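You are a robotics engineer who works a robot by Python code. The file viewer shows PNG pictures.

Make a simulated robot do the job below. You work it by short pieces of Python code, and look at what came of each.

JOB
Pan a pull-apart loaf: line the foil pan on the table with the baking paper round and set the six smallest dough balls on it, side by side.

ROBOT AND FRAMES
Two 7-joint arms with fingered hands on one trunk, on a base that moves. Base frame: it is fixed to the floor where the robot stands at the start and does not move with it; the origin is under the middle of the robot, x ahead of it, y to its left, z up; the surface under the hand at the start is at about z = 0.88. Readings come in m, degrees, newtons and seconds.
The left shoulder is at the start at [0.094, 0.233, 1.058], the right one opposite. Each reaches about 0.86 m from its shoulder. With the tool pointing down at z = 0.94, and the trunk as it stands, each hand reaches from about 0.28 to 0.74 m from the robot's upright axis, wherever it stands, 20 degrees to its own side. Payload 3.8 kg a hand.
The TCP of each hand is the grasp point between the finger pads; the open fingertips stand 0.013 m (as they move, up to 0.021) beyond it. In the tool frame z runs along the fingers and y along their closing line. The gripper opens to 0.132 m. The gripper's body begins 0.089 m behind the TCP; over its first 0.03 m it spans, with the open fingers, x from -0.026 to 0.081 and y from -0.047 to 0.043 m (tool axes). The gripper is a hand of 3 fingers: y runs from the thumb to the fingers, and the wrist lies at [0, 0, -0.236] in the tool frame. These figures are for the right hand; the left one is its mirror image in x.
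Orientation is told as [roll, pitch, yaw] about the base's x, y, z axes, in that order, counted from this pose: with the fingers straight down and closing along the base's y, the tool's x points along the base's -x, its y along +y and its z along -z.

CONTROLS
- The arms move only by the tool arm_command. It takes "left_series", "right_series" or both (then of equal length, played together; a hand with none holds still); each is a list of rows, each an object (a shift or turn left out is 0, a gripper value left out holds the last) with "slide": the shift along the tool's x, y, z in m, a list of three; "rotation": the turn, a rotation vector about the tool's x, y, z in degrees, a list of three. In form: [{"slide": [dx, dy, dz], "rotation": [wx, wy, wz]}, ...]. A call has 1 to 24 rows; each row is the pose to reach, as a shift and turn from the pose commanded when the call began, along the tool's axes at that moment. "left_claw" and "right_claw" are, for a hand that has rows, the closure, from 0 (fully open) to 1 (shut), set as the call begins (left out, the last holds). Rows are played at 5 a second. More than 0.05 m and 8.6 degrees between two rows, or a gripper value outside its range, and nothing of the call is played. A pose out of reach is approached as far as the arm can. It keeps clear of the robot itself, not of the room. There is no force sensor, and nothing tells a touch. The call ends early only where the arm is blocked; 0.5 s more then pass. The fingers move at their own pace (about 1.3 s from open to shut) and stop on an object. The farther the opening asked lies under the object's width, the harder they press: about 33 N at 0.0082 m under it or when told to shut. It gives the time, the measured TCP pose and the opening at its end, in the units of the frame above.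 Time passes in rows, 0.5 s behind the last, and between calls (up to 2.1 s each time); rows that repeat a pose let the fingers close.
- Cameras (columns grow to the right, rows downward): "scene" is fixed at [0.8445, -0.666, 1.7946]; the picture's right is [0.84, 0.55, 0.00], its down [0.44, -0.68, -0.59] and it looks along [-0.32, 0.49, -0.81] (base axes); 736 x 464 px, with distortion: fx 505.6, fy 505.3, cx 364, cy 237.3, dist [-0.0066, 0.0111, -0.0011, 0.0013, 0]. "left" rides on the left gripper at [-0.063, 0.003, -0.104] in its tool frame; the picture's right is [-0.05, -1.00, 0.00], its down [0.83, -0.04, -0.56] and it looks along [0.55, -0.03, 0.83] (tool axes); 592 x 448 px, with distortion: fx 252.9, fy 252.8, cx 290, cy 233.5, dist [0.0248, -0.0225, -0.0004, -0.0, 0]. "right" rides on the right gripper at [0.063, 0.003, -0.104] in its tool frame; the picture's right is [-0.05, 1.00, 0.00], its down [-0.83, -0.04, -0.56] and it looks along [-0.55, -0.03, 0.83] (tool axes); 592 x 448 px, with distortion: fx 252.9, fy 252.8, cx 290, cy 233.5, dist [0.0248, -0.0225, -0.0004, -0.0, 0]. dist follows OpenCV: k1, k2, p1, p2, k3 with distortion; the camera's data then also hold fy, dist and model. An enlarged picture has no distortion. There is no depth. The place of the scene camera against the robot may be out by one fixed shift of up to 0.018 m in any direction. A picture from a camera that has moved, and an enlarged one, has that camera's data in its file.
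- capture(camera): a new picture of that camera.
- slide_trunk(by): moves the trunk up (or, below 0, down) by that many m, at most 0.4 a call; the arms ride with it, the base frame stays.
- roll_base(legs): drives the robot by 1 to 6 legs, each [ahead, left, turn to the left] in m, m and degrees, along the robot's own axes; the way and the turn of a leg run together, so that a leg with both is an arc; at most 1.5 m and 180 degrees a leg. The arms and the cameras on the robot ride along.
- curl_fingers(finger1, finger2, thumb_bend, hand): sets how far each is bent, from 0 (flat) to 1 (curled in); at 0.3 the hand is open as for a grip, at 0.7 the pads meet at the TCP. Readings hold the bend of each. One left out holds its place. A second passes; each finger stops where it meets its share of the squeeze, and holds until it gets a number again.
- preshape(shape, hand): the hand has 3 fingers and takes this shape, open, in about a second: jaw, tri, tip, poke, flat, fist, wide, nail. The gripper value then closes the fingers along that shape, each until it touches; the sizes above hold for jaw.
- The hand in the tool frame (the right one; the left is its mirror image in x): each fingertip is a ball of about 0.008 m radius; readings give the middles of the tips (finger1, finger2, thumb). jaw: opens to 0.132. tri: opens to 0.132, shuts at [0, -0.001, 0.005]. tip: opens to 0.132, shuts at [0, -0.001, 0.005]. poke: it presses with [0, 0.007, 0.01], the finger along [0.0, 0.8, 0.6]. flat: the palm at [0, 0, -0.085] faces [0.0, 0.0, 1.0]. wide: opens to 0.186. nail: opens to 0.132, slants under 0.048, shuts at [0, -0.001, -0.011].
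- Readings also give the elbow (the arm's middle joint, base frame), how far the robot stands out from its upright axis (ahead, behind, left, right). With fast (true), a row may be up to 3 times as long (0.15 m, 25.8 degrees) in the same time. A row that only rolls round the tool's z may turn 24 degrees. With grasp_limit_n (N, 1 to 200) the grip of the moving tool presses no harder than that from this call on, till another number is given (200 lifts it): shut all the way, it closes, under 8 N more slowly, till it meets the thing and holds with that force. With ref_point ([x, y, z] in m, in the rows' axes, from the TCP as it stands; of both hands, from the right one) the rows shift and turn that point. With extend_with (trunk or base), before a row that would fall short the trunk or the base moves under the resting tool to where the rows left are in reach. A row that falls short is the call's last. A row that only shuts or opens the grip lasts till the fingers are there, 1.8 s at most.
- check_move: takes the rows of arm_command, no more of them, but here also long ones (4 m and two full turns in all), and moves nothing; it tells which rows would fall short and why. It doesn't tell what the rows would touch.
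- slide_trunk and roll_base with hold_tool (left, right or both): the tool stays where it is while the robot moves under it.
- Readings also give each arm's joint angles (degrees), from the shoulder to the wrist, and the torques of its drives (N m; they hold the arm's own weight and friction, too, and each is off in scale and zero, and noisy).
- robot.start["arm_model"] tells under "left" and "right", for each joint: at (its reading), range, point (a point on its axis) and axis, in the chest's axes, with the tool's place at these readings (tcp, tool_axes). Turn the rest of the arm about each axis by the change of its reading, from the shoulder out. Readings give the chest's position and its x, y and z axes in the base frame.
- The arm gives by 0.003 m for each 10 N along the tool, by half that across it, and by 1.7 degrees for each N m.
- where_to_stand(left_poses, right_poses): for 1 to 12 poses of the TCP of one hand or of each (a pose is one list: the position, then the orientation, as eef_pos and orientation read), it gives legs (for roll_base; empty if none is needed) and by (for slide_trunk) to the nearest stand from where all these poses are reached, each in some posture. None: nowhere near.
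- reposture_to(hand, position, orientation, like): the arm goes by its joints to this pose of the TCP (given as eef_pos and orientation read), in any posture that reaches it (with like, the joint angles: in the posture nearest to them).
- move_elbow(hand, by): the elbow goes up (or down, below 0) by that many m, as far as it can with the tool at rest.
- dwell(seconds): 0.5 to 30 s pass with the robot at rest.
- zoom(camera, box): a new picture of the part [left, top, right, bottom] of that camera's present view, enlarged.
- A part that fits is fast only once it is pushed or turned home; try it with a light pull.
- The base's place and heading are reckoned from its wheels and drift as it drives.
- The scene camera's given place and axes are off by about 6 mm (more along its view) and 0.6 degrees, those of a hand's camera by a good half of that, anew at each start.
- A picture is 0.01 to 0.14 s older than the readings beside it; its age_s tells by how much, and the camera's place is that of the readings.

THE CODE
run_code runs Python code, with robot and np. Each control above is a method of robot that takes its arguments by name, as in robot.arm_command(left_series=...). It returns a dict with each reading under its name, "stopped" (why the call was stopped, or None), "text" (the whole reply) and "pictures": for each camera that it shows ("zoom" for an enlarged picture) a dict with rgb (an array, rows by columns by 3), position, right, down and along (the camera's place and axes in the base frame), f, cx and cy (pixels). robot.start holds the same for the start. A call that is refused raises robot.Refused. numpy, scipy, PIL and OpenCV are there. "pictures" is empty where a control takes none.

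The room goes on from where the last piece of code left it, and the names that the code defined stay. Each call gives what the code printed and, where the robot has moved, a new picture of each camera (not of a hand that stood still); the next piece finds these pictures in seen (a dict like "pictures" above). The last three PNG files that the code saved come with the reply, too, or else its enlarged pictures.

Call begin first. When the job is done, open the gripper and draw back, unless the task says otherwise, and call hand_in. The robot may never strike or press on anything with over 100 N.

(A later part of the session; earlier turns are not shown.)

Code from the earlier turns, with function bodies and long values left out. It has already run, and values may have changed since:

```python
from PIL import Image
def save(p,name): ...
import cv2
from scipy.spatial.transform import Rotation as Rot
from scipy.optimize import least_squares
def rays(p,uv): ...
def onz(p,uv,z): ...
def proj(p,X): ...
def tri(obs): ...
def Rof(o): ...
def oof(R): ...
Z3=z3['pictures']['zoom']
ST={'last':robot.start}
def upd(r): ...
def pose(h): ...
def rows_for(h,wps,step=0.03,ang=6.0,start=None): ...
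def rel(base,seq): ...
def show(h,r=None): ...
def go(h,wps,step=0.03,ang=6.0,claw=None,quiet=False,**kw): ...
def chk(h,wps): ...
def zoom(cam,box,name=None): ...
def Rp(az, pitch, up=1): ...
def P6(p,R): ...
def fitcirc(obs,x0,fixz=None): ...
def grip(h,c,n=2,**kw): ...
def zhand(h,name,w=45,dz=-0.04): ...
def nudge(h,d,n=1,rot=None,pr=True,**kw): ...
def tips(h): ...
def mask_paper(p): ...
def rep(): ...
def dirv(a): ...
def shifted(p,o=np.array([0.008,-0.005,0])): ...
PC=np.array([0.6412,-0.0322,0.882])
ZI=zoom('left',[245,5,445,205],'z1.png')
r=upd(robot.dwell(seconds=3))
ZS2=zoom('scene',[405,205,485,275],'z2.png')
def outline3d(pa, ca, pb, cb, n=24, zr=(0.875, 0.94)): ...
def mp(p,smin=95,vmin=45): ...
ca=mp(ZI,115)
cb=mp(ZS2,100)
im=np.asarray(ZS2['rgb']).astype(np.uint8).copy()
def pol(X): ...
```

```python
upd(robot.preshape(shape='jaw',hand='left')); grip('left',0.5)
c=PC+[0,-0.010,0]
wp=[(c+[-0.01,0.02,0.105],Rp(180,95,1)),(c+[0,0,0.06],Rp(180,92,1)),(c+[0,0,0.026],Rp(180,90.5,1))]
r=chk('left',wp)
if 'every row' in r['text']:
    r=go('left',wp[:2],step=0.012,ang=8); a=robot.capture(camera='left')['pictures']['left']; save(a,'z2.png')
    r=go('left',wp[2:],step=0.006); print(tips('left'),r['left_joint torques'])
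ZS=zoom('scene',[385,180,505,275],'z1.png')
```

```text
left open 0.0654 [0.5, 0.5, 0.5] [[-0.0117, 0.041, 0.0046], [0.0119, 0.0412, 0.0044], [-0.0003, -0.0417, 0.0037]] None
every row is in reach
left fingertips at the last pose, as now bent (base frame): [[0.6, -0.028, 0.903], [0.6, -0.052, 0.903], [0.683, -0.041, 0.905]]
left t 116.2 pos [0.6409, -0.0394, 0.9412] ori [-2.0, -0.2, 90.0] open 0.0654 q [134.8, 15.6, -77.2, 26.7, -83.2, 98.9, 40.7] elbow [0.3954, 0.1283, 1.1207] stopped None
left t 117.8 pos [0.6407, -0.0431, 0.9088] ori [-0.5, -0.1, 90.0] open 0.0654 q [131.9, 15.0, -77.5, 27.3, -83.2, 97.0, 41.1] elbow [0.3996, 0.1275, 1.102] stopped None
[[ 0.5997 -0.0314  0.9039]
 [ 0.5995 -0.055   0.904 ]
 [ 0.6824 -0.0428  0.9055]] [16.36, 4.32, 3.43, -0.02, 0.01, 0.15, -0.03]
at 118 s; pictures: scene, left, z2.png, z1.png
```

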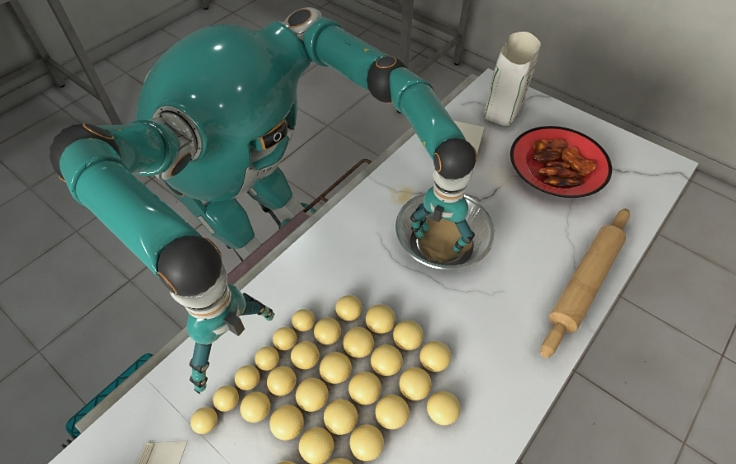

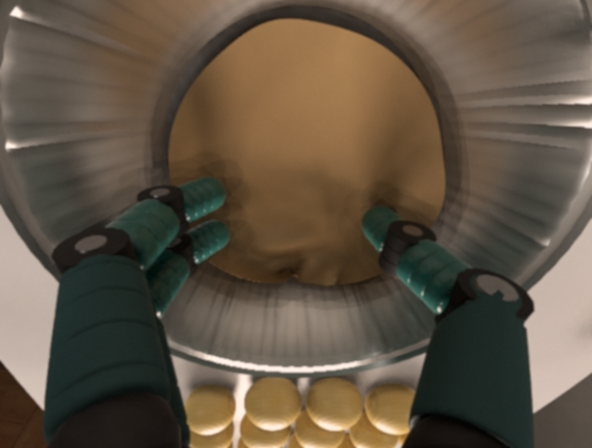

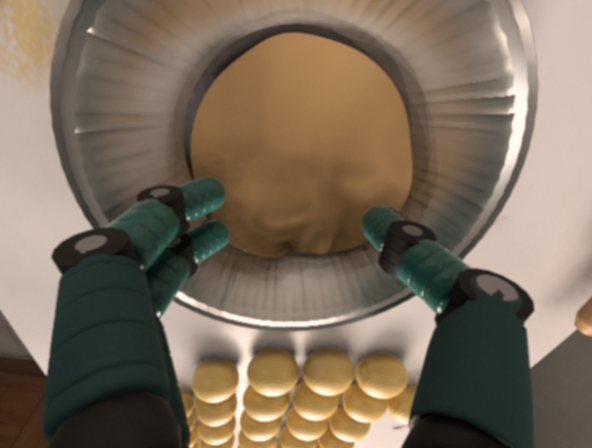

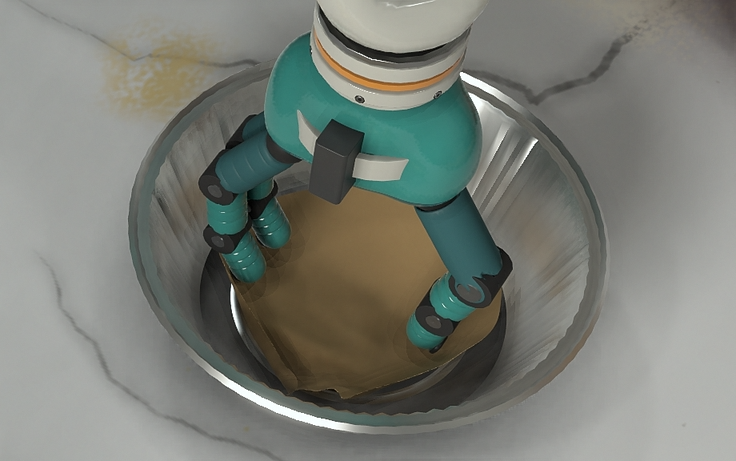

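```python
nudge('left',[0,0,-0.009],3)
for i in range(4):
    r=nudge('left',[0,0,-0.0012])
    if r['left_joint torques'][0]<15.0: break
print(tips('left'))
ZS=zoom('scene',[385,180,505,275],'z1.png')
a=robot.capture(camera='left')['pictures']['left']; save(a,'z2.png')
nudge('left',[0,0,0.035],5)
ZS=zoom('scene',[385,180,505,275],'z3.png')
```

```text
[0.6422, -0.0426, 0.9008] [-0.5, -0.1, 90.0] [16.45, 4.37, 3.57, -0.09, 0.03, 0.12, -0.01] 0.0654 [[-0.0117, 0.041, 0.0046], [0.0119, 0.0412, 0.0044], [-0.0003, -0.0417, 0.0037]] None
[0.6402, -0.0437, 0.8998] [-0.5, -0.1, 90.0] [16.55, 3.76, 3.61, -0.45, 0.08, 0.29, -0.1] 0.0654 [[-0.0117, 0.041, 0.0046], [0.0119, 0.0412, 0.0044], [-0.0003, -0.0417, 0.0037]] None
[0.6397, -0.0435, 0.8994] [-0.4, -0.1, 90.0] [15.3, 3.19, 3.37, -0.28, 0.05, 0.24, -0.08] 0.0654 [[-0.0117, 0.041, 0.0046], [0.0119, 0.0412, 0.0044], [-0.0003, -0.0417, 0.0037]] None
[0.641, -0.0426, 0.8993] [-0.5, 0.0, 89.9] [15.21, 3.43, 3.23, -0.05, -0.04, 0.17, -0.08] 0.0655 [[-0.0117, 0.041, 0.0046], [0.0119, 0.0412, 0.0044], [-0.0003, -0.0417, 0.0037]] None
[0.6407, -0.0429, 0.8994] [-0.3, 0.0, 90.0] [13.66, 2.86, 3.02, -0.04, 0.0, 0.17, -0.1] 0.0658 [[-0.0117, 0.041, 0.0046], [0.0119, 0.0412, 0.0044], [-0.0003, -0.0417, 0.0037]] None
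[[ 0.5997 -0.0312  0.8946]
 [ 0.5995 -0.0548  0.8948]
 [ 0.6824 -0.0426  0.8959]]
[0.6415, -0.0421, 0.9303] [-0.6, 0.0, 90.0] [16.87, 3.8, 2.98, -0.15, 0.09, 0.28, -0.07] 0.0658 [[-0.0117, 0.041, 0.0046], [0.0119, 0.0412, 0.0044], [-0.0003, -0.0417, 0.0037]] None
at 123 s; pictures: scene, left, z1.png, z2.png, z3.png
```

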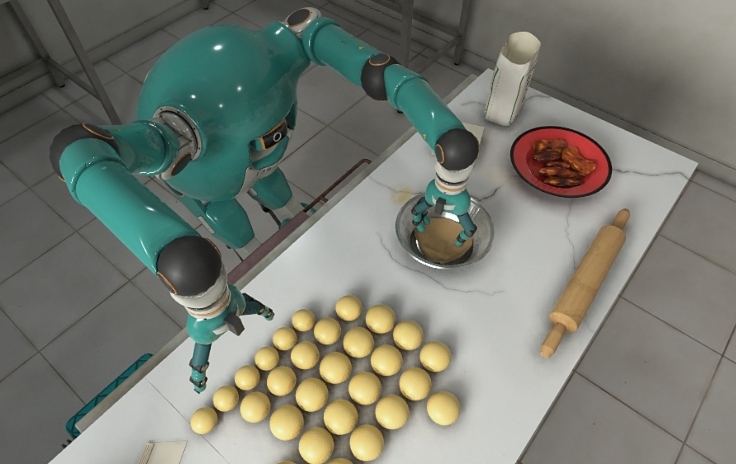

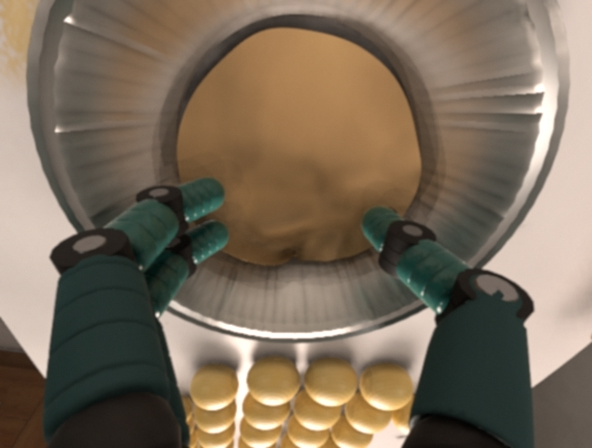

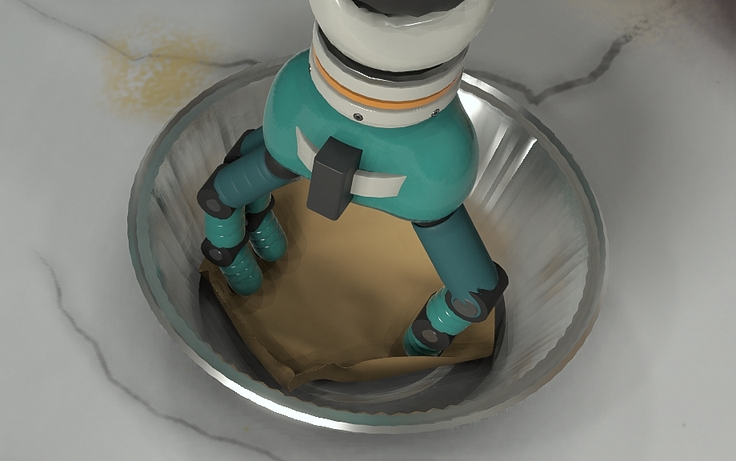

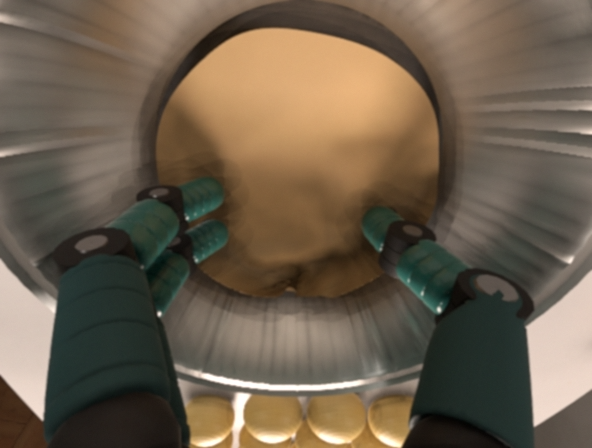

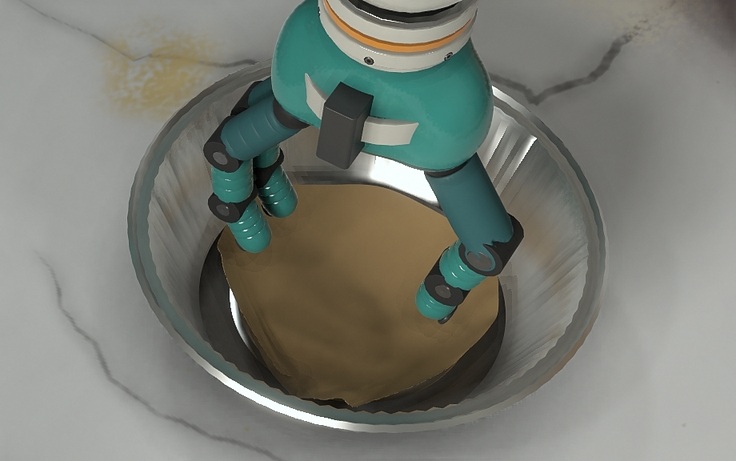

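```python
a=zoom('left',[230,195,370,300],'z1.png')
b=zoom('scene',[415,240,465,272],'z2.png')
c_=zoom('left',[150,10,450,290],'z3.png')
```

```text
at 123 s; pictures: z1.png, z2.png, z3.png
```

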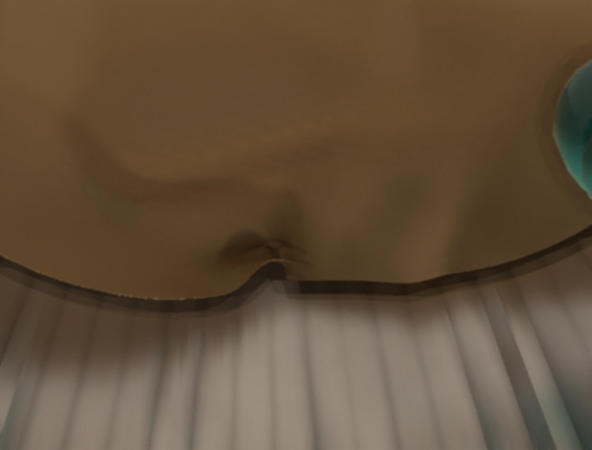

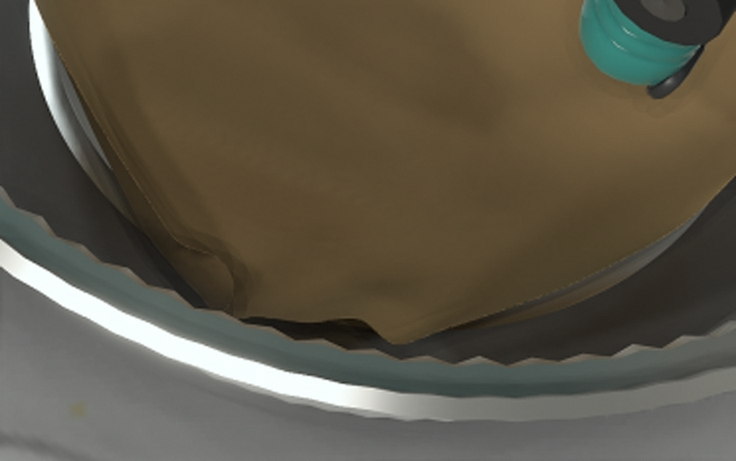

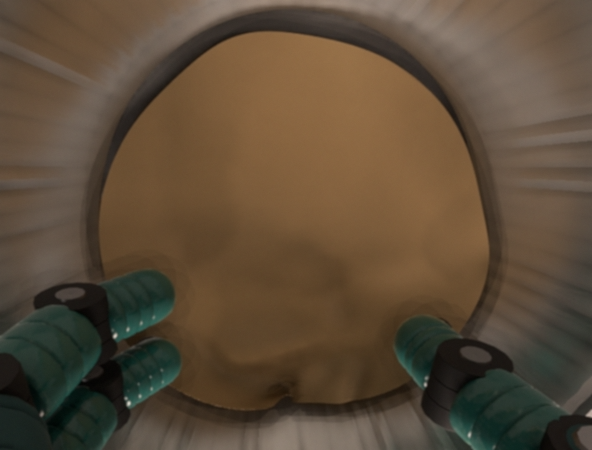

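```python
X,e=tri([(a,(275,262)),(ZI,(443,279))]); print(X,e,pol(X))
X2,e=tri([(a,(275,245)),(ZI,(436,279))]); print(X2,e,pol(X2))
X3,e=tri([(a,(275,262)),(shifted(b),(232,262))]); print(X3,e,pol(X3))
for uv in [(70,120),(130,185),(260,190),(410,285),(215,295),(300,283)]: print(uv,pol(onz(a,uv,0.89)))
grip('left',0.82)
r=upd(robot.curl_fingers(finger1=0.88,hand='left')); print(r['left_bend'],r['left_fingertips'])
```

```text
[ 0.647  -0.0912  0.8965] [0.0015149195593851506, 0.0015149195593851194] (-84, 0.059, 0.015)
[ 0.6468 -0.089   0.8951] [0.0017641686762779971, 0.0017641686762779807] (-84, 0.057, 0.013)
[ 0.6461 -0.0923  0.8938] [0.0019535606382992425, 0.001953560638299159] (-85, 0.06, 0.012)
(70, 120) (-127, 0.045, 0.008)
(130, 185) (-110, 0.051, 0.008)
(260, 190) (-86, 0.048, 0.008)
(410, 285) (-65, 0.074, 0.008)
(215, 295) (-92, 0.071, 0.008)
(300, 283) (-80, 0.068, 0.008)
left open 0.0242 [0.64, 0.64, 0.63] [[-0.0113, 0.0191, 0.0049], [0.0116, 0.0187, 0.0039], [-0.0004, -0.0196, 0.004]] None
[0.87, 0.63, 0.63] [[-0.0122, -0.0176, -0.0204], [0.0125, 0.0197, 0.0052], [0.0, -0.0217, 0.0042]]
at 126 s; pictures: scene, left
```

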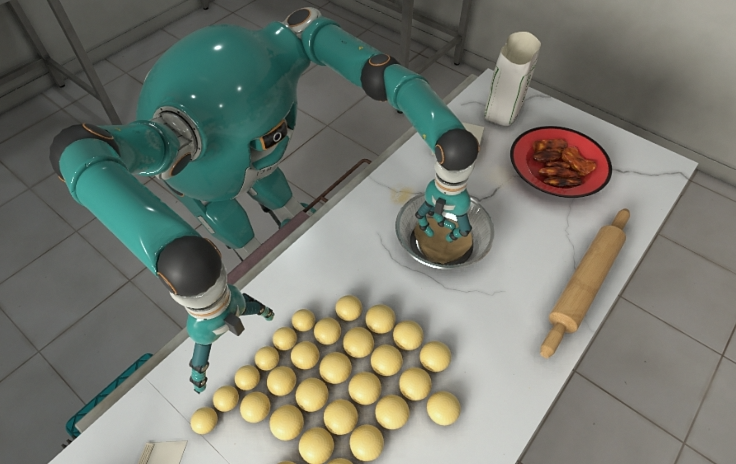

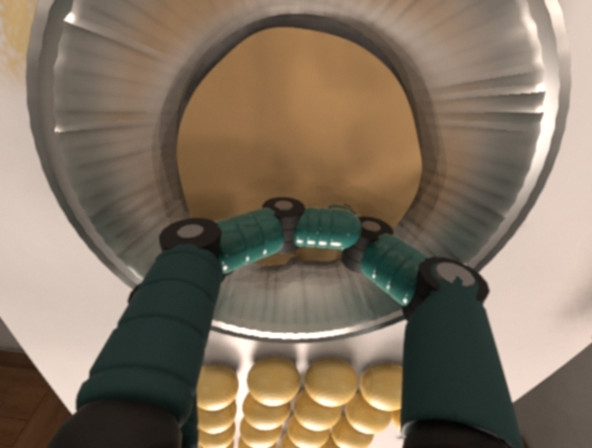

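```python
upd(robot.preshape(shape='jaw',hand='left')) if False else None
grip('left',0.89)
def touch(h,base=None,drop=1.3,n=6,st=0.0012):
    # step down until the shoulder torque falls
    if base is None: base=ST['last'][h+'_joint torques'][0]
    for i in range(n):
        r=nudge(h,[0,0,-st])
        if r[h+'_joint torques'][0]<base-drop: return True
    return False
r=go('left',[(PC+[0.002,-0.012,0.021],Rp(180,89.5,1))],step=0.006); print(tips('left'),r['left_joint torques'])
touch('left',16.7); print(tips('left'))
nudge('left',0.014*dirv(96),5)
nudge('left',[0,0,0.03],5)
LJ=zoom('left',[150,10,450,290],'z1.png')
ZS=zoom('scene',[385,180,505,275],'z2.png')
```

```text
left open 0.0127 [0.66, 0.65, 0.66] [[-0.0119, 0.0152, 0.0046], [0.0115, 0.0158, 0.0055], [0.0, -0.0155, 0.0034]] None
left t 127.8 pos [0.6428, -0.0451, 0.9037] ori [0.6, 0.2, 89.9] open 0.0127 q [132.4, 10.0, -77.6, 16.5, -83.1, 97.9, 35.4] elbow [0.3903, 0.1008, 1.0979] stopped None
[[ 0.6276 -0.0332  0.8992]
 [ 0.6279 -0.0575  0.8978]
 [ 0.6583 -0.0451  0.9001]] [16.65, 4.58, 2.65, 0.11, 0.07, 0.15, -0.06]
[0.6427, -0.0455, 0.9032] [0.6, 0.2, 89.9] [16.69, 4.63, 2.82, 0.11, 0.03, 0.17, -0.04] 0.0127 [[-0.0119, 0.0152, 0.0046], [0.0124, 0.0148, 0.0061], [0.0, -0.0155, 0.0034]] None
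[0.6416, -0.0452, 0.9015] [0.6, 0.2, 89.9] [16.85, 4.62, 2.68, 0.14, 0.05, 0.17, -0.01] 0.0127 [[-0.0119, 0.0152, 0.0046], [0.0124, 0.0148, 0.0061], [0.0, -0.0155, 0.0034]] None
[0.6433, -0.0451, 0.9002] [0.6, 0.2, 90.0] [16.44, 4.7, 2.82, 0.11, 0.03, 0.17, -0.05] 0.0127 [[-0.0119, 0.0152, 0.0046], [0.0124, 0.0148, 0.0061], [0.0, -0.0155, 0.0034]] None
[0.6421, -0.0453, 0.8993] [0.6, 0.2, 89.9] [15.84, 4.41, 2.75, -0.02, 0.03, 0.17, -0.05] 0.0128 [[-0.0119, 0.0152, 0.0046], [0.0124, 0.0148, 0.0061], [0.0, -0.0155, 0.0034]] None
[0.642, -0.0453, 0.8989] [0.5, 0.2, 89.9] [14.42, 4.11, 2.8, -0.07, 0.01, 0.1, 0.01] 0.0136 [[-0.0119, 0.0152, 0.0046], [0.0124, 0.0148, 0.0061], [0.0, -0.0155, 0.0034]] None
[[ 0.6268 -0.0334  0.8944]
 [ 0.6271 -0.0577  0.893 ]
 [ 0.6575 -0.0453  0.8954]]
[0.6415, -0.0322, 0.8986] [0.4, 0.2, 89.9] [14.63, 3.76, 3.53, 0.17, 0.08, 0.33, -0.04] 0.0142 [[-0.0119, 0.0152, 0.0046], [0.0118, 0.0156, 0.0059], [0.0, -0.0155, 0.0034]] None
[0.6417, -0.0324, 0.9274] [0.6, 0.2, 89.9] [17.1, 4.61, 3.03, 0.06, 0.02, 0.27, -0.03] 0.0149 [[-0.0119, 0.0152, 0.0046], [0.0118, 0.0156, 0.0059], [0.0, -0.0155, 0.0034]] None
at 133 s; pictures: scene, left, z1.png, z2.png
```

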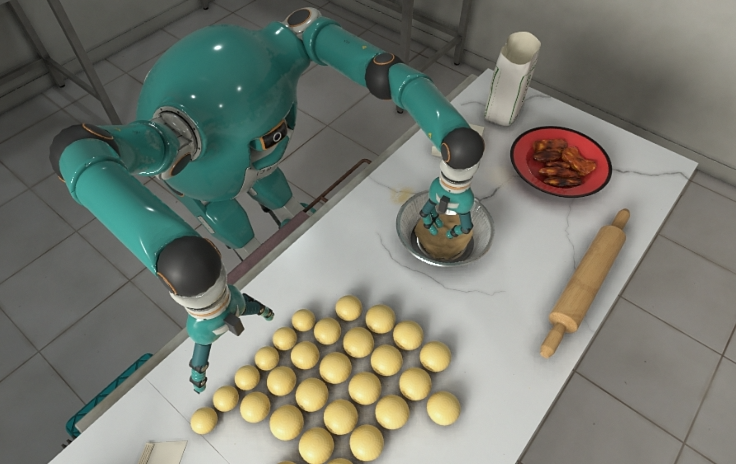

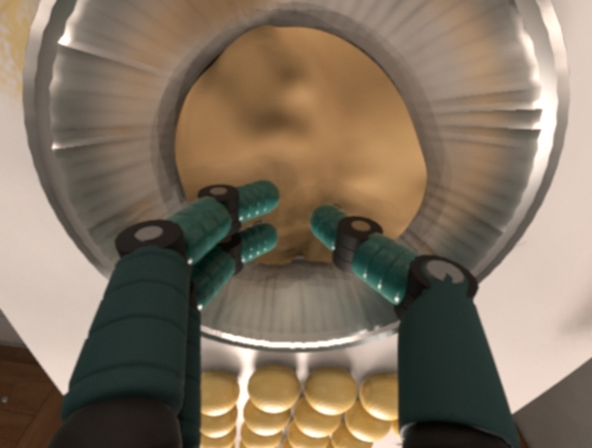

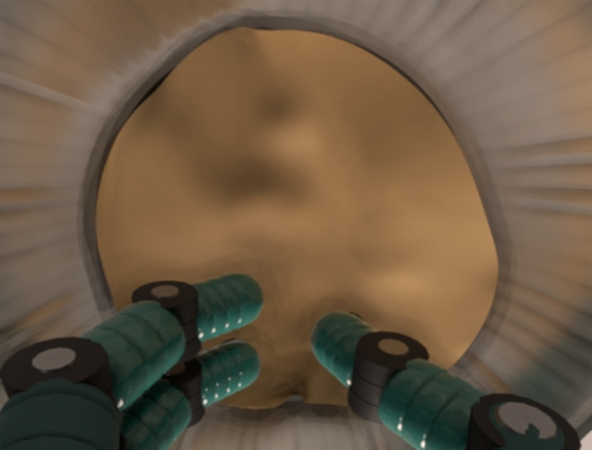

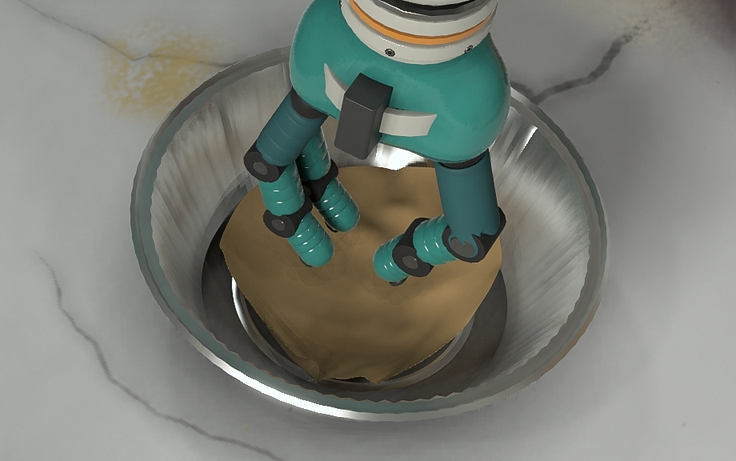

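```python
LK=robot.capture(camera='left')['pictures']['left']
print('scene pan now',fitcirc([(ZS,[(130,212),(609,250),(380,423),(200,355),(540,374),(190,99),(540,116)])],[0.63,-0.02,0.1,0.94],0.94))
print('wrist rim',fitcirc([(LK,[(24,100),(568,95),(300,351),(80,255),(510,255),(42,5),(550,5)])],[0.64,-0.03,0.1,0.938],0.938))
print('wrist rim',fitcirc([(LK,[(24,100),(568,95),(300,351),(80,255),(510,255),(42,5),(550,5)]),],[0.64,-0.03,0.1,0.938]))
print('ruck',onz(LJ,(295,397),0.895),onz(LJ,(290,388),0.894))
```

```text
scene pan now (array([ 0.6329, -0.0288,  0.1035]), np.float64(0.0012306492290070498))
wrist rim (array([ 0.6418, -0.0225,  0.0995]), np.float64(0.001962560381423825))
wrist rim (array([0.6391, 0.0311, 0.    , 1.0301]), np.float64(2.1026095768942617e-09))
ruck [ 0.6496 -0.0783  0.895 ] [ 0.6472 -0.0743  0.894 ]
at 133 s; pictures: none, as the robot has not moved
```

```python
PC=np.array([0.6405,-0.026,0.882])
r=go('left',[([0.635,-0.02,0.97],Rp(180,94,1)),([0.58,0.05,1.03],Rp(180,94,1)),([0.45,0.20,1.05],Rp(150,90,1))],step=0.025)
grip('right',0.89)
RS=Rp(29,90,1)
wp=[([0.53,-0.30,1.04],Rp(60,90,1)),([0.63,-0.08,1.0],Rp(29,88,1)),([0.646,-0.069,0.935],RS)]
r=chk('right',wp+[([0.646,-0.069,0.898],RS)])
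```

```text
left t 136.8 pos [0.4508, 0.2021, 1.0491] ori [0.1, -0.2, 59.7] open 0.015 q [139.0, 76.8, -72.0, 104.4, -61.3, 107.6, 33.6] elbow [0.3017, 0.4411, 1.1823] stopped None
right open 0.0125 [0.66, 0.66, 0.66] [[0.0117, 0.0154, 0.005], [-0.0124, 0.0144, 0.0045], [0.0007, -0.0162, 0.0041]] None
right hand would fall short: row 4, 5, 6, 7, 8 (row 4: joint 2 at its end (1 is at the shoulder); short by 0.046 m and 6.0 degrees; another posture of the arm reaches the last pose; with extend_with the robot looks for a place from which the rows are in reach)
right fingertips at the last pose, as now bent (base frame): [[0.655, -0.052, 0.891], [0.666, -0.073, 0.891], [0.633, -0.077, 0.892]]
at 140 s; pictures: scene, right, left
```

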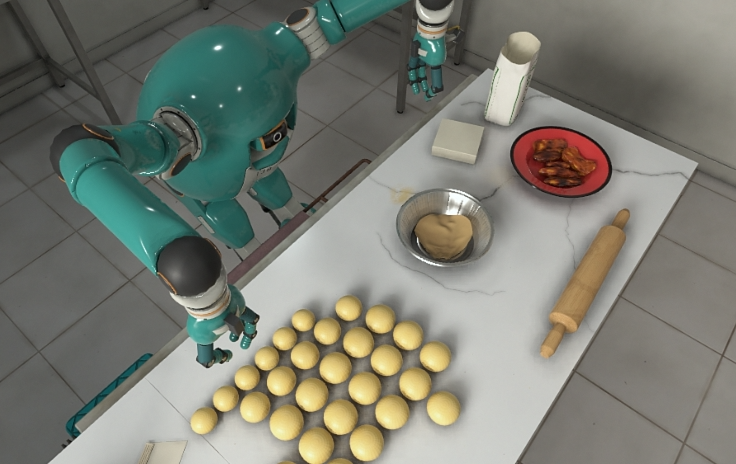

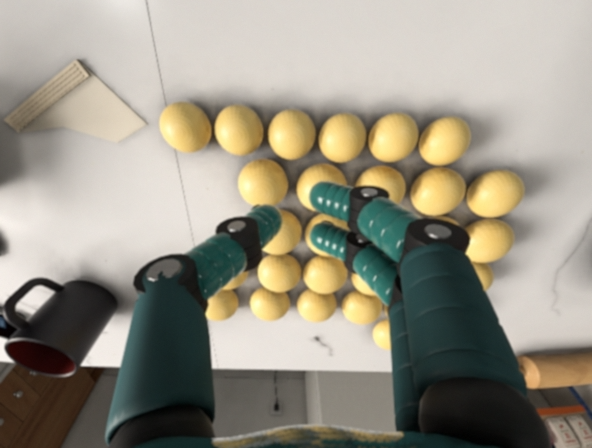

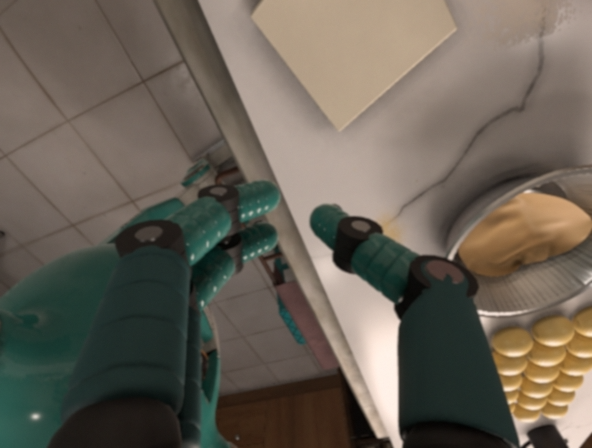

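```python
AM=robot.start['arm_model']
def fk(h,q):
    m=AM[h]; r=ST['last']; C=np.array(r['chest axes']).T; c=np.array(r['chest position'])
    R=np.eye(3); t=np.zeros(3); pts=[]
    for i in range(7):
        a=np.array(m['axis'][i]); a=a/np.linalg.norm(a); p=np.array(m['point'][i])
        pts.append(c+C@(R@p+t))
        Ri=Rot.from_rotvec(a*np.radians(q[i]-m['at'][i])).as_matrix()
        t=t+R@(p-Ri@p); R=R@Ri
    return c+C@(R@np.array(m['tcp'])+t), C@R@np.array(m['tool_axes']).T, np.array(pts)
for h in ('left','right'):
    p,R,pts=fk(h,ST['last'][h+'_joint angles']); print(p,pose(h)[0],oof(R),pts[3],ST['last'][h+'_elbow'])
def ik(h,p,R,q0,w=1e-4):
    lo,hi=np.array(AM[h]['range']).T
    def f(q):
        pp,RR,_=fk(h,q); return np.r_[pp-p,0.2*Rot.from_matrix(RR@R.T).as_rotvec(),w*0.1*(q-q0)]
    s=least_squares(f,np.clip(q0,lo+1,hi-1),bounds=(lo,hi)); return s.x,np.abs(s.fun[:6]).max()
for s3 in (1,-1):
  for s5 in (1,-1):
    q,e=ik('right',np.array([0.52,-0.25,1.03]),Rp(29,90,1),np.array([130,65,75*s3,85,75*s5,105,0.])); print(q,e,fk('right',q)[2][3])
ZS=zoom('scene',[405,200,485,270],'z1.png')
a=zoom('left',[440,160,592,320],'z2.png')
```

```text
[0.4507 0.2008 1.0483] [0.4502 0.2006 1.0493] [ 0.1577 -0.1553 59.7815] [0.3047 0.4399 1.1822] [0.3043, 0.4395, 1.1819]
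[ 0.4999 -0.4997  1.0394] [ 0.4999 -0.4999  1.0406] [ 0.3219 -0.0446 -0.0932] [ 0.2095 -0.4364  1.2438] [0.2088, -0.4353, 1.2438]
[143.6796  -9.6861  88.0933  90.8481  75.8336 114.9988  95.4207] 2.7342367865373825e-06 [ 0.3456 -0.0462  1.1341]
[162.2185  -5.8724 115.6544  90.5887  60.7015  96.7081 102.9697] 2.9542484221044516e-06 [ 0.3043 -0.0488  1.2173]
[143.6771  -9.6872  88.0893  90.8496  75.8355 114.9998  95.4197] 4.748250054330958e-06 [ 0.3456 -0.0462  1.134 ]
[ 124.0937   73.3655  -58.5746   90.4595  -74.4207  114.5636 -158.2317] 4.535759306522245e-06 [ 0.3288 -0.4391  1.1354]
at 140 s; pictures: z1.png, z2.png
```

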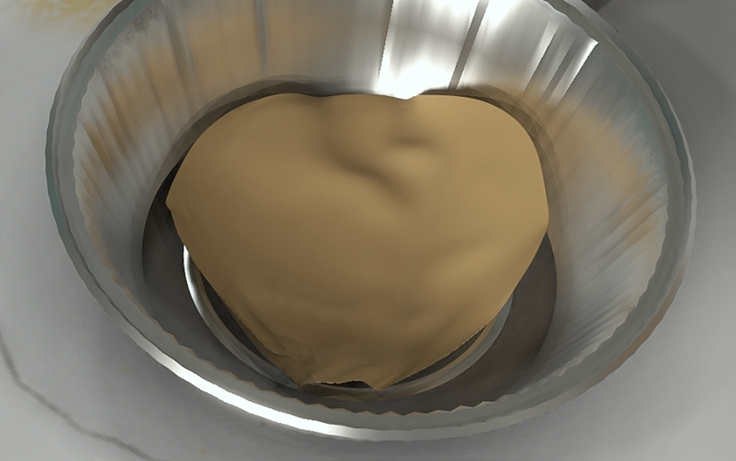

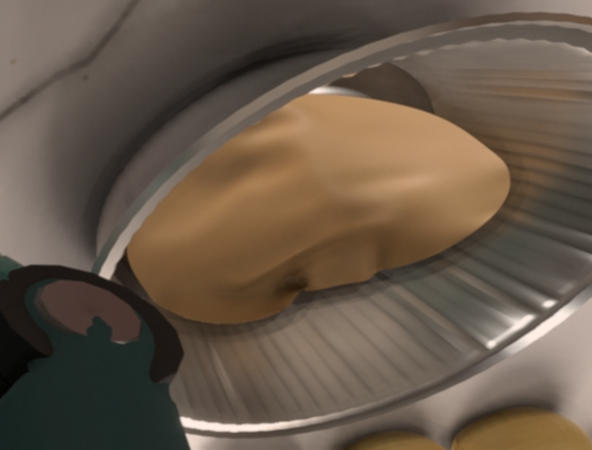

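```python
pt=np.array([0.56,-0.22,1.04]); Rt=Rp(167,90,1)
q,e=ik('right',pt,Rt,np.array([135,60,-72,75,-72,106,55.])); print(q,e)
q0=np.array(ST['last']['right_joint angles'])
for s in np.linspace(0,1,8):
    p,R,pts=fk('right',q0+(q-q0)*s); print(p,R[:,2],pts[3])
r=upd(robot.reposture_to(hand='right',position=[float(x) for x in pt],orientation=[float(x) for x in oof(Rt)],like=[float(x) for x in q])); show('right')
```

```text
[134.8684  66.5166 -73.6244  78.4282 -72.5351 109.6155  58.6599] 2.4411708332561233e-07
[ 0.4999 -0.4997  1.0394] [ 0.0008  0.0056 -1.    ] [ 0.2095 -0.4364  1.2438]
[ 0.4537 -0.5562  1.0404] [ 0.0697  0.1054 -0.992 ] [ 0.1591 -0.485   1.2215]
[ 0.4345 -0.5711  1.0027] [ 0.0907  0.2417 -0.9661] [ 0.1391 -0.5222  1.1749]
[ 0.4494 -0.5424  0.9578] [ 0.0577  0.3676 -0.9282] [ 0.155  -0.5412  1.1234]
[ 0.4864 -0.4774  0.9328] [-0.0199  0.43   -0.9026] [ 0.2009 -0.5374  1.087 ]
[ 0.5261 -0.3911  0.94  ] [-0.0989  0.3889 -0.9159] [ 0.2615 -0.5098  1.0805]
[ 0.5529 -0.3007  0.9783] [-0.1107  0.2362 -0.9654] [ 0.3163 -0.4614  1.1093]
[ 0.56 -0.22  1.04] [-0.  0. -1.] [ 0.3459 -0.3986  1.1681]
right t 144.5 pos [0.5604, -0.2206, 1.0402] ori [0.2, -0.1, 76.9] open 0.0136 q [134.8, 66.6, -73.9, 78.6, -72.3, 109.4, 58.7] elbow [0.3465, -0.4012, 1.1671] stopped None
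at 144 s; pictures: scene, right
```

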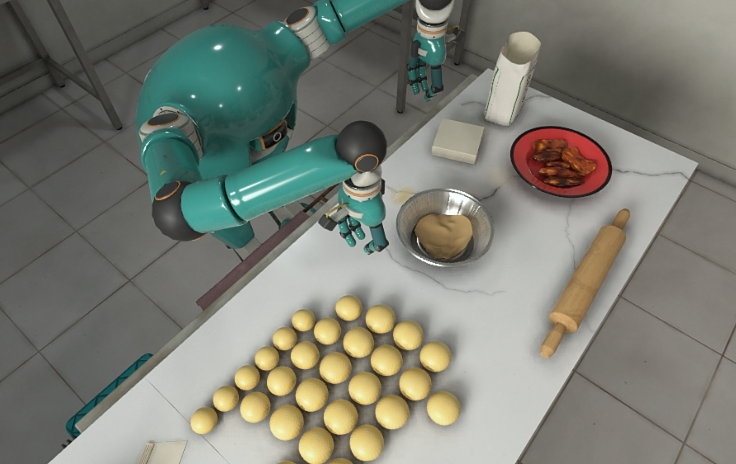

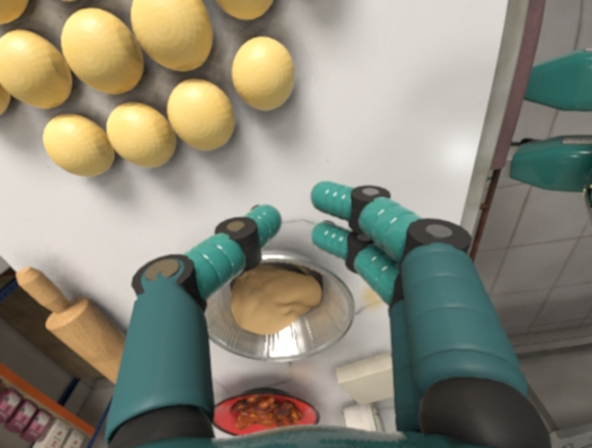

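```python
S1=robot.capture(camera='scene')['pictures']['scene']
Z3b=zoom('scene',[170,270,480,464])
dif=np.abs(Z3b['rgb'].astype(int)-Z3['rgb'].astype(int)).max(2); print((dif>45).sum())
Image.fromarray(np.clip(dif*3,0,255).astype(np.uint8)).save('z2.png')
RS=Rp(167,89,1)
wp=[([0.635,-0.075,0.99],Rp(167,90,1)),([0.646,-0.069,0.935],RS)]
r=chk('right',wp+[([0.646,-0.069,0.898],RS)])
if 'every row' in r['text']:
    r=go('right',wp,step=0.015); print(tips('right'),r['right_joint torques'])
RB=robot.capture(camera='right')['pictures']['right']
a=zoom('right',[200,80,400,260],'z1.png')
```

```text
0
every row is in reach
right fingertips at the last pose, as now bent (base frame): [[0.628, -0.077, 0.892], [0.634, -0.054, 0.892], [0.661, -0.072, 0.893]]
right t 148.1 pos [0.6447, -0.0678, 0.9324] ori [0.4, -0.1, 77.4] open 0.0136 q [131.3, 36.3, -82.2, 49.5, -76.7, 97.1, 55.0] elbow [0.4089, -0.2451, 1.1269] stopped None
[[ 0.627  -0.0759  0.9257]
 [ 0.6326 -0.0532  0.9268]
 [ 0.6603 -0.072   0.9282]] [16.94, 4.18, 4.94, -0.8, -0.12, -0.04, 0.05]
at 148 s; pictures: scene, right, z2.png, z1.png
```

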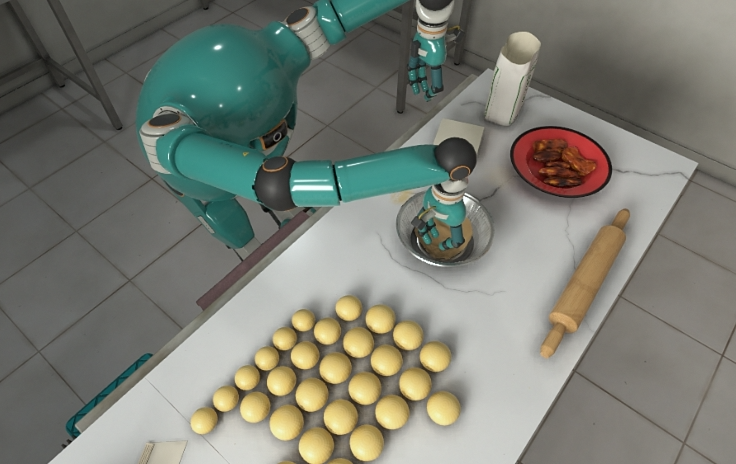

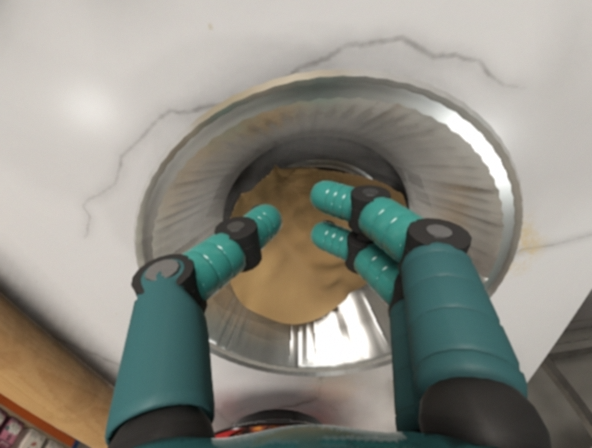

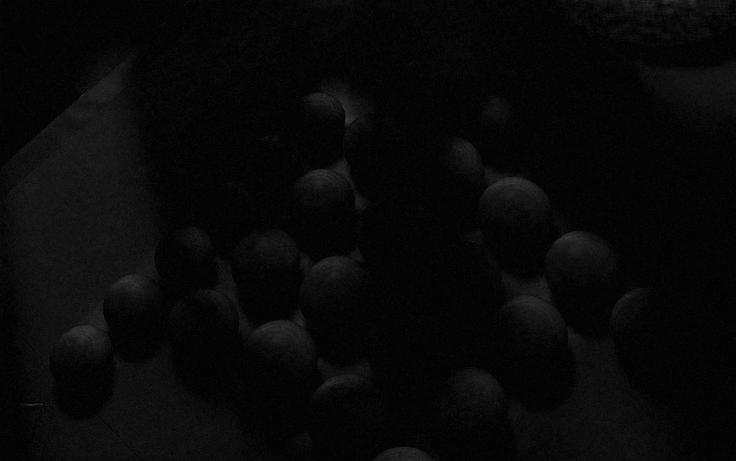

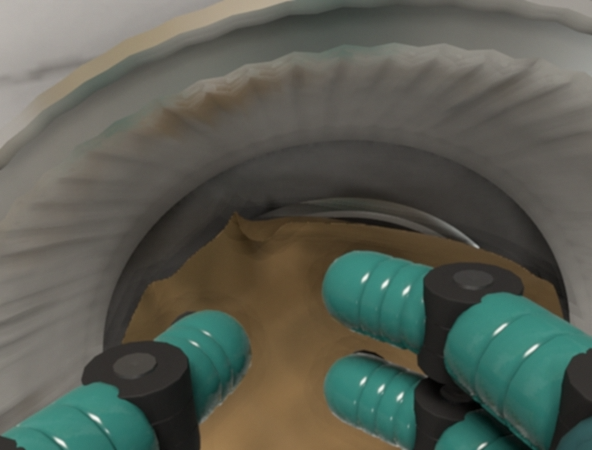

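```python
print('rim',fitcirc([(RB,[(135,235),(523,215),(330,70),(200,120),(470,115),(310,376),(215,352),(505,275)])],[0.64,-0.03,0.1,0.938],0.938))
print('bottom',fitcirc([(a,[(103,340),(130,260),(230,168),(360,141),(480,172),(550,250),(568,310)])],[0.64,-0.03,0.07,0.883],0.883))
print(tri([(a,(236,212)),(shifted(ZS),(298,386))]), tri([(a,(255,232)),(LJ,(295,397))]))
ca=np.array([(150,285),(190,258),(236,212),(260,222),(300,220),(350,222),(400,229),(450,240),(540,275)],float)
cb=mp(ZS,100); cj=mp(LJ,115)
for l in outline3d(a,ca,shifted(ZS),cb,n=100): print([(pol(X),X[:2]) for X in l])
```

```text
rim (array([ 0.6354, -0.0295,  0.0942]), np.float64(0.0011285560727720828))
bottom (array([ 0.6359, -0.026 ,  0.0654]), np.float64(0.000562365263998138))
(array([ 0.6486, -0.0794,  0.8794]), [0.0006178885877985063, 0.0006178885877986257]) (array([ 0.6469, -0.078 ,  0.8949]), [0.0027012191769607485, 0.0027012191769605815])
[((-52, 0.055, 0.005), array([ 0.6747, -0.0692]))]
[((-65, 0.052, 0.004), array([ 0.6627, -0.0729]))]
[((-81, 0.054, -0.002), array([ 0.649 , -0.0791]))]
[]
[]
[]
[((-128, 0.048, -0.001), array([ 0.6104, -0.064 ]))]
[((-146, 0.052, -0.007), array([ 0.5975, -0.055 ]))]
[((-165, 0.065, 0.001), array([ 0.5776, -0.0427]))]
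at 148 s; pictures: none, as the robot has not moved
```

```python
from PIL import ImageDraw
def draw(p,pts,name,r=0.008,scale=1):
    im=Image.fromarray(np.asarray(p['rgb']).astype(np.uint8)); dr=ImageDraw.Draw(im)
    for X in np.atleast_2d(pts):
        X=np.array(X); v=X-p['position']; L=np.linalg.norm(v); v/=L
        e=np.cross(v,[0.3,0.5,0.8]); e/=np.linalg.norm(e); f=np.cross(v,e); t=np.linspace(0,2*np.pi,40)
        ring=X+r/np.sqrt(1-(r/L)**2)*(np.cos(t)[:,None]*e+np.sin(t)[:,None]*f)
        dr.line([tuple(x) for x in proj(p,ring)],fill=(255,0,0),width=1)
    im.save(name)
a2=zoom('right',[225,150,375,270])
T=tips('right'); L=T.copy(); L[:,2]=0.886
draw(a2,np.r_[T,L],'z1.png')
print(T)
```

```text
[[ 0.627  -0.0759  0.9257]
 [ 0.6326 -0.0532  0.9268]
 [ 0.6603 -0.072   0.9282]]
at 148 s; pictures: z1.png
```

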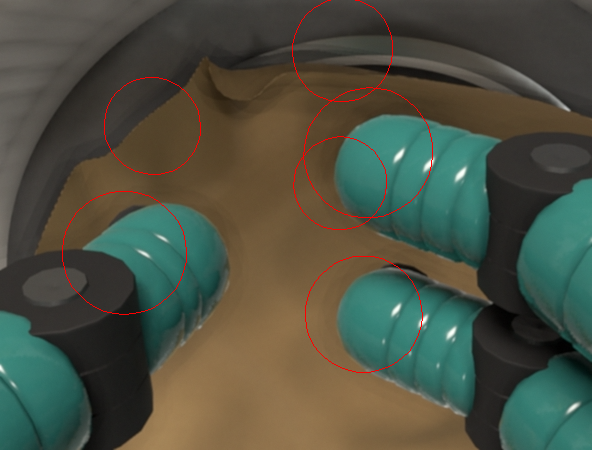

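```python
nudge('right',[0.004,0.0045,0],2)
nudge('right',[0,0,-0.02],5); print(tips('right'))
a2=zoom('right',[205,120,395,270],'z1.png')
ZS=zoom('scene',[395,190,495,275],'z2.png')
```

```text
[0.6488, -0.0651, 0.9348] [0.8, 0.4, 77.3] [17.58, 4.12, 4.6, -0.46, -0.09, 0.01, 0.04] 0.0136 [[0.0118, 0.0155, 0.0068], [-0.0116, 0.015, 0.0057], [0.0007, -0.0162, 0.0041]] None
[0.6496, -0.0637, 0.915] [0.7, 0.4, 77.4] [17.14, 4.23, 4.73, -0.4, -0.05, -0.04, 0.03] 0.0136 [[0.0118, 0.0155, 0.0068], [-0.0116, 0.015, 0.0057], [0.0007, -0.0162, 0.0041]] None
[[ 0.6318 -0.0719  0.9085]
 [ 0.6374 -0.0491  0.9094]
 [ 0.6652 -0.0679  0.9107]]
at 150 s; pictures: scene, right, z1.png, z2.png
```

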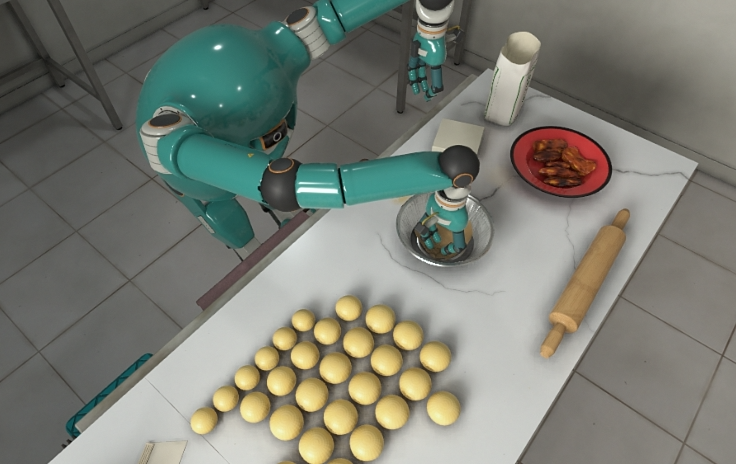

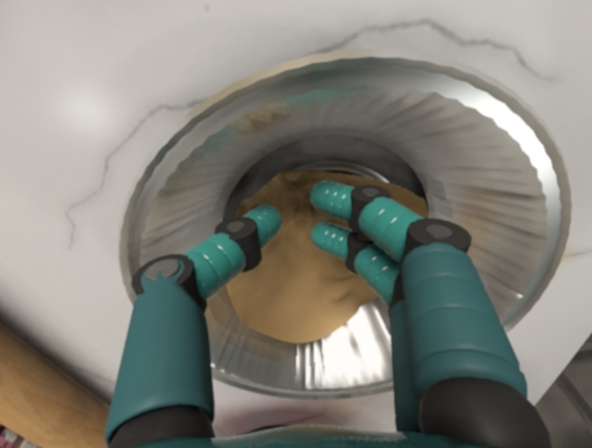

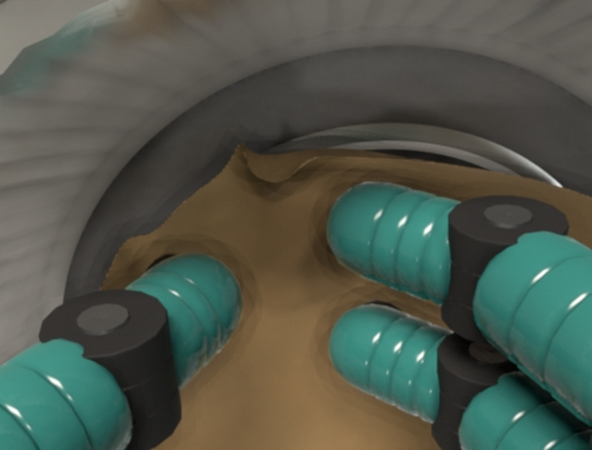

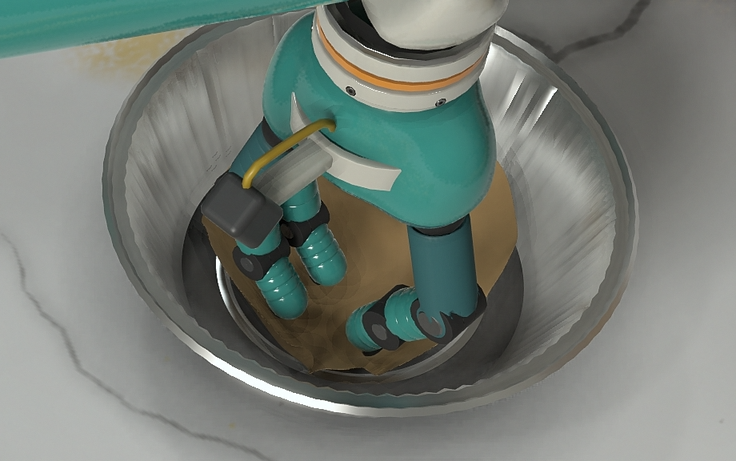

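```python
p,R=pose('right')
r=go('right',[([0.6492,-0.0645,0.903],Rp(167,87,1))],step=0.004); print(tips('right'),r['right_joint torques'])
touch('right',17.1,drop=1.6,n=7); print(tips('right'))
a2=zoom('right',[205,120,395,270],'z1.png')
ZS=zoom('scene',[395,190,495,275],'z2.png')
```

```text
right t 151.2 pos [0.6477, -0.0666, 0.9028] ori [2.9, -0.2, 76.9] open 0.0136 q [128.6, 33.7, -82.3, 45.0, -76.4, 96.2, 52.9] elbow [0.4149, -0.2302, 1.1111] stopped None
[[ 0.6296 -0.0745  0.8968]
 [ 0.6355 -0.0518  0.8979]
 [ 0.6631 -0.0709  0.8979]] [17.4, 4.85, 4.94, -0.62, 0.07, -0.01, -0.01]
[0.6492, -0.0655, 0.9025] [2.8, -0.3, 76.9] [16.99, 4.54, 4.63, -0.13, -0.04, -0.05, 0.08] 0.0136 [[0.0118, 0.0155, 0.0068], [-0.0116, 0.015, 0.0057], [0.0007, -0.0162, 0.0041]] None
[0.6493, -0.0649, 0.901] [2.8, -0.2, 76.9] [17.08, 4.98, 4.61, -0.25, -0.03, 0.0, 0.06] 0.0136 [[0.0118, 0.0155, 0.0068], [-0.0116, 0.015, 0.0057], [0.0007, -0.0162, 0.0041]] None
[0.6495, -0.064, 0.8992] [2.8, -0.3, 76.9] [17.31, 4.9, 4.65, -0.29, -0.03, 0.04, 0.06] 0.0136 [[0.0118, 0.0155, 0.0068], [-0.0116, 0.015, 0.0057], [0.0007, -0.0162, 0.0041]] None
[0.6496, -0.064, 0.8989] [2.8, -0.3, 76.9] [16.33, 4.69, 4.36, -0.13, 0.02, 0.04, 0.06] 0.0137 [[0.0118, 0.0155, 0.0068], [-0.0116, 0.015, 0.0057], [0.0007, -0.0162, 0.0041]] None
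[0.6501, -0.0652, 0.8982] [2.7, -0.3, 76.9] [15.31, 4.37, 3.97, 0.01, 0.02, 0.04, 0.06] 0.0146 [[0.0118, 0.0155, 0.0068], [-0.0116, 0.015, 0.0057], [0.0002, -0.0162, 0.003]] None
[[ 0.632  -0.0731  0.8921]
 [ 0.6379 -0.0504  0.8933]
 [ 0.6657 -0.069   0.8944]]
at 155 s; pictures: scene, right, z1.png, z2.png
```

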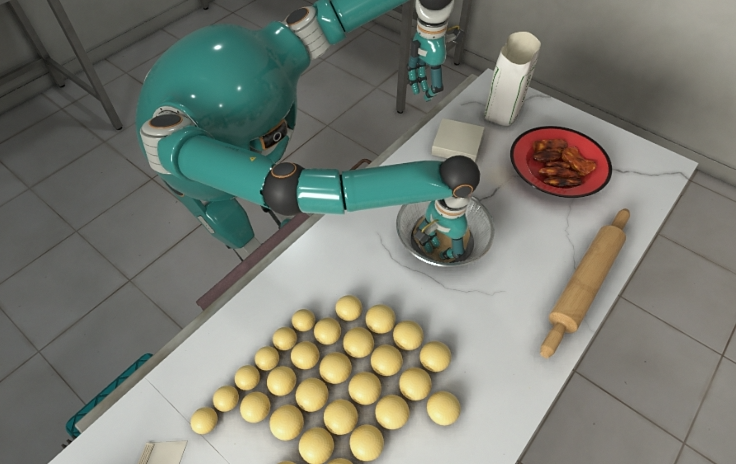

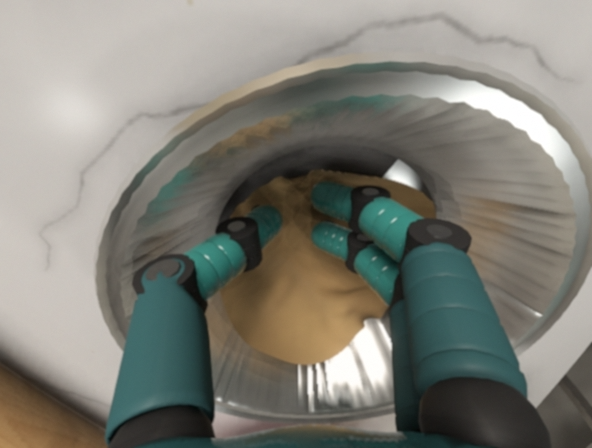

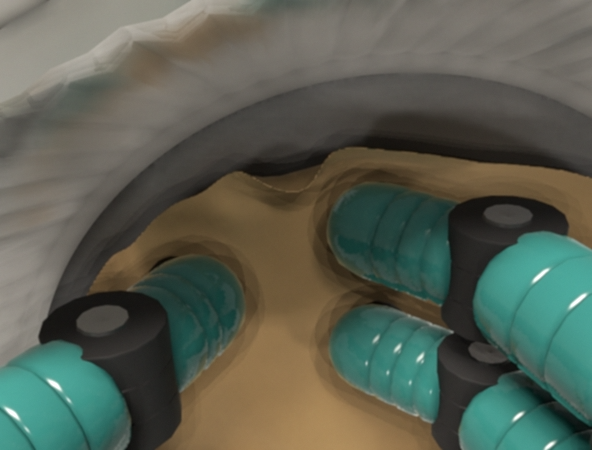

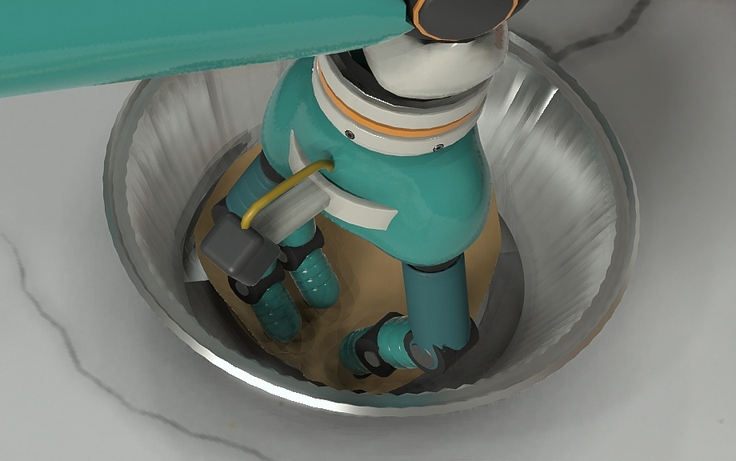

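```python
print(ST['last']['right_bend'])
r=upd(robot.curl_fingers(finger1=0.625,finger2=0.645,thumb_bend=0.655,hand='right')); print(r['right_bend'],r['right_fingertips'],r['right_joint torques'])
a2=zoom('right',[205,120,395,270],'z1.png')
ZS=zoom('scene',[395,190,495,275],'z2.png')
```

```text
[0.66, 0.66, 0.65]
[0.62, 0.64, 0.65] [[0.0119, 0.0212, 0.0059], [-0.0119, 0.0173, 0.0056], [-0.0002, -0.0176, 0.0039]] [15.08, 4.13, 3.75, -0.45, -0.13, -0.07, 0.02]
at 158 s; pictures: scene, right, z1.png, z2.png
```

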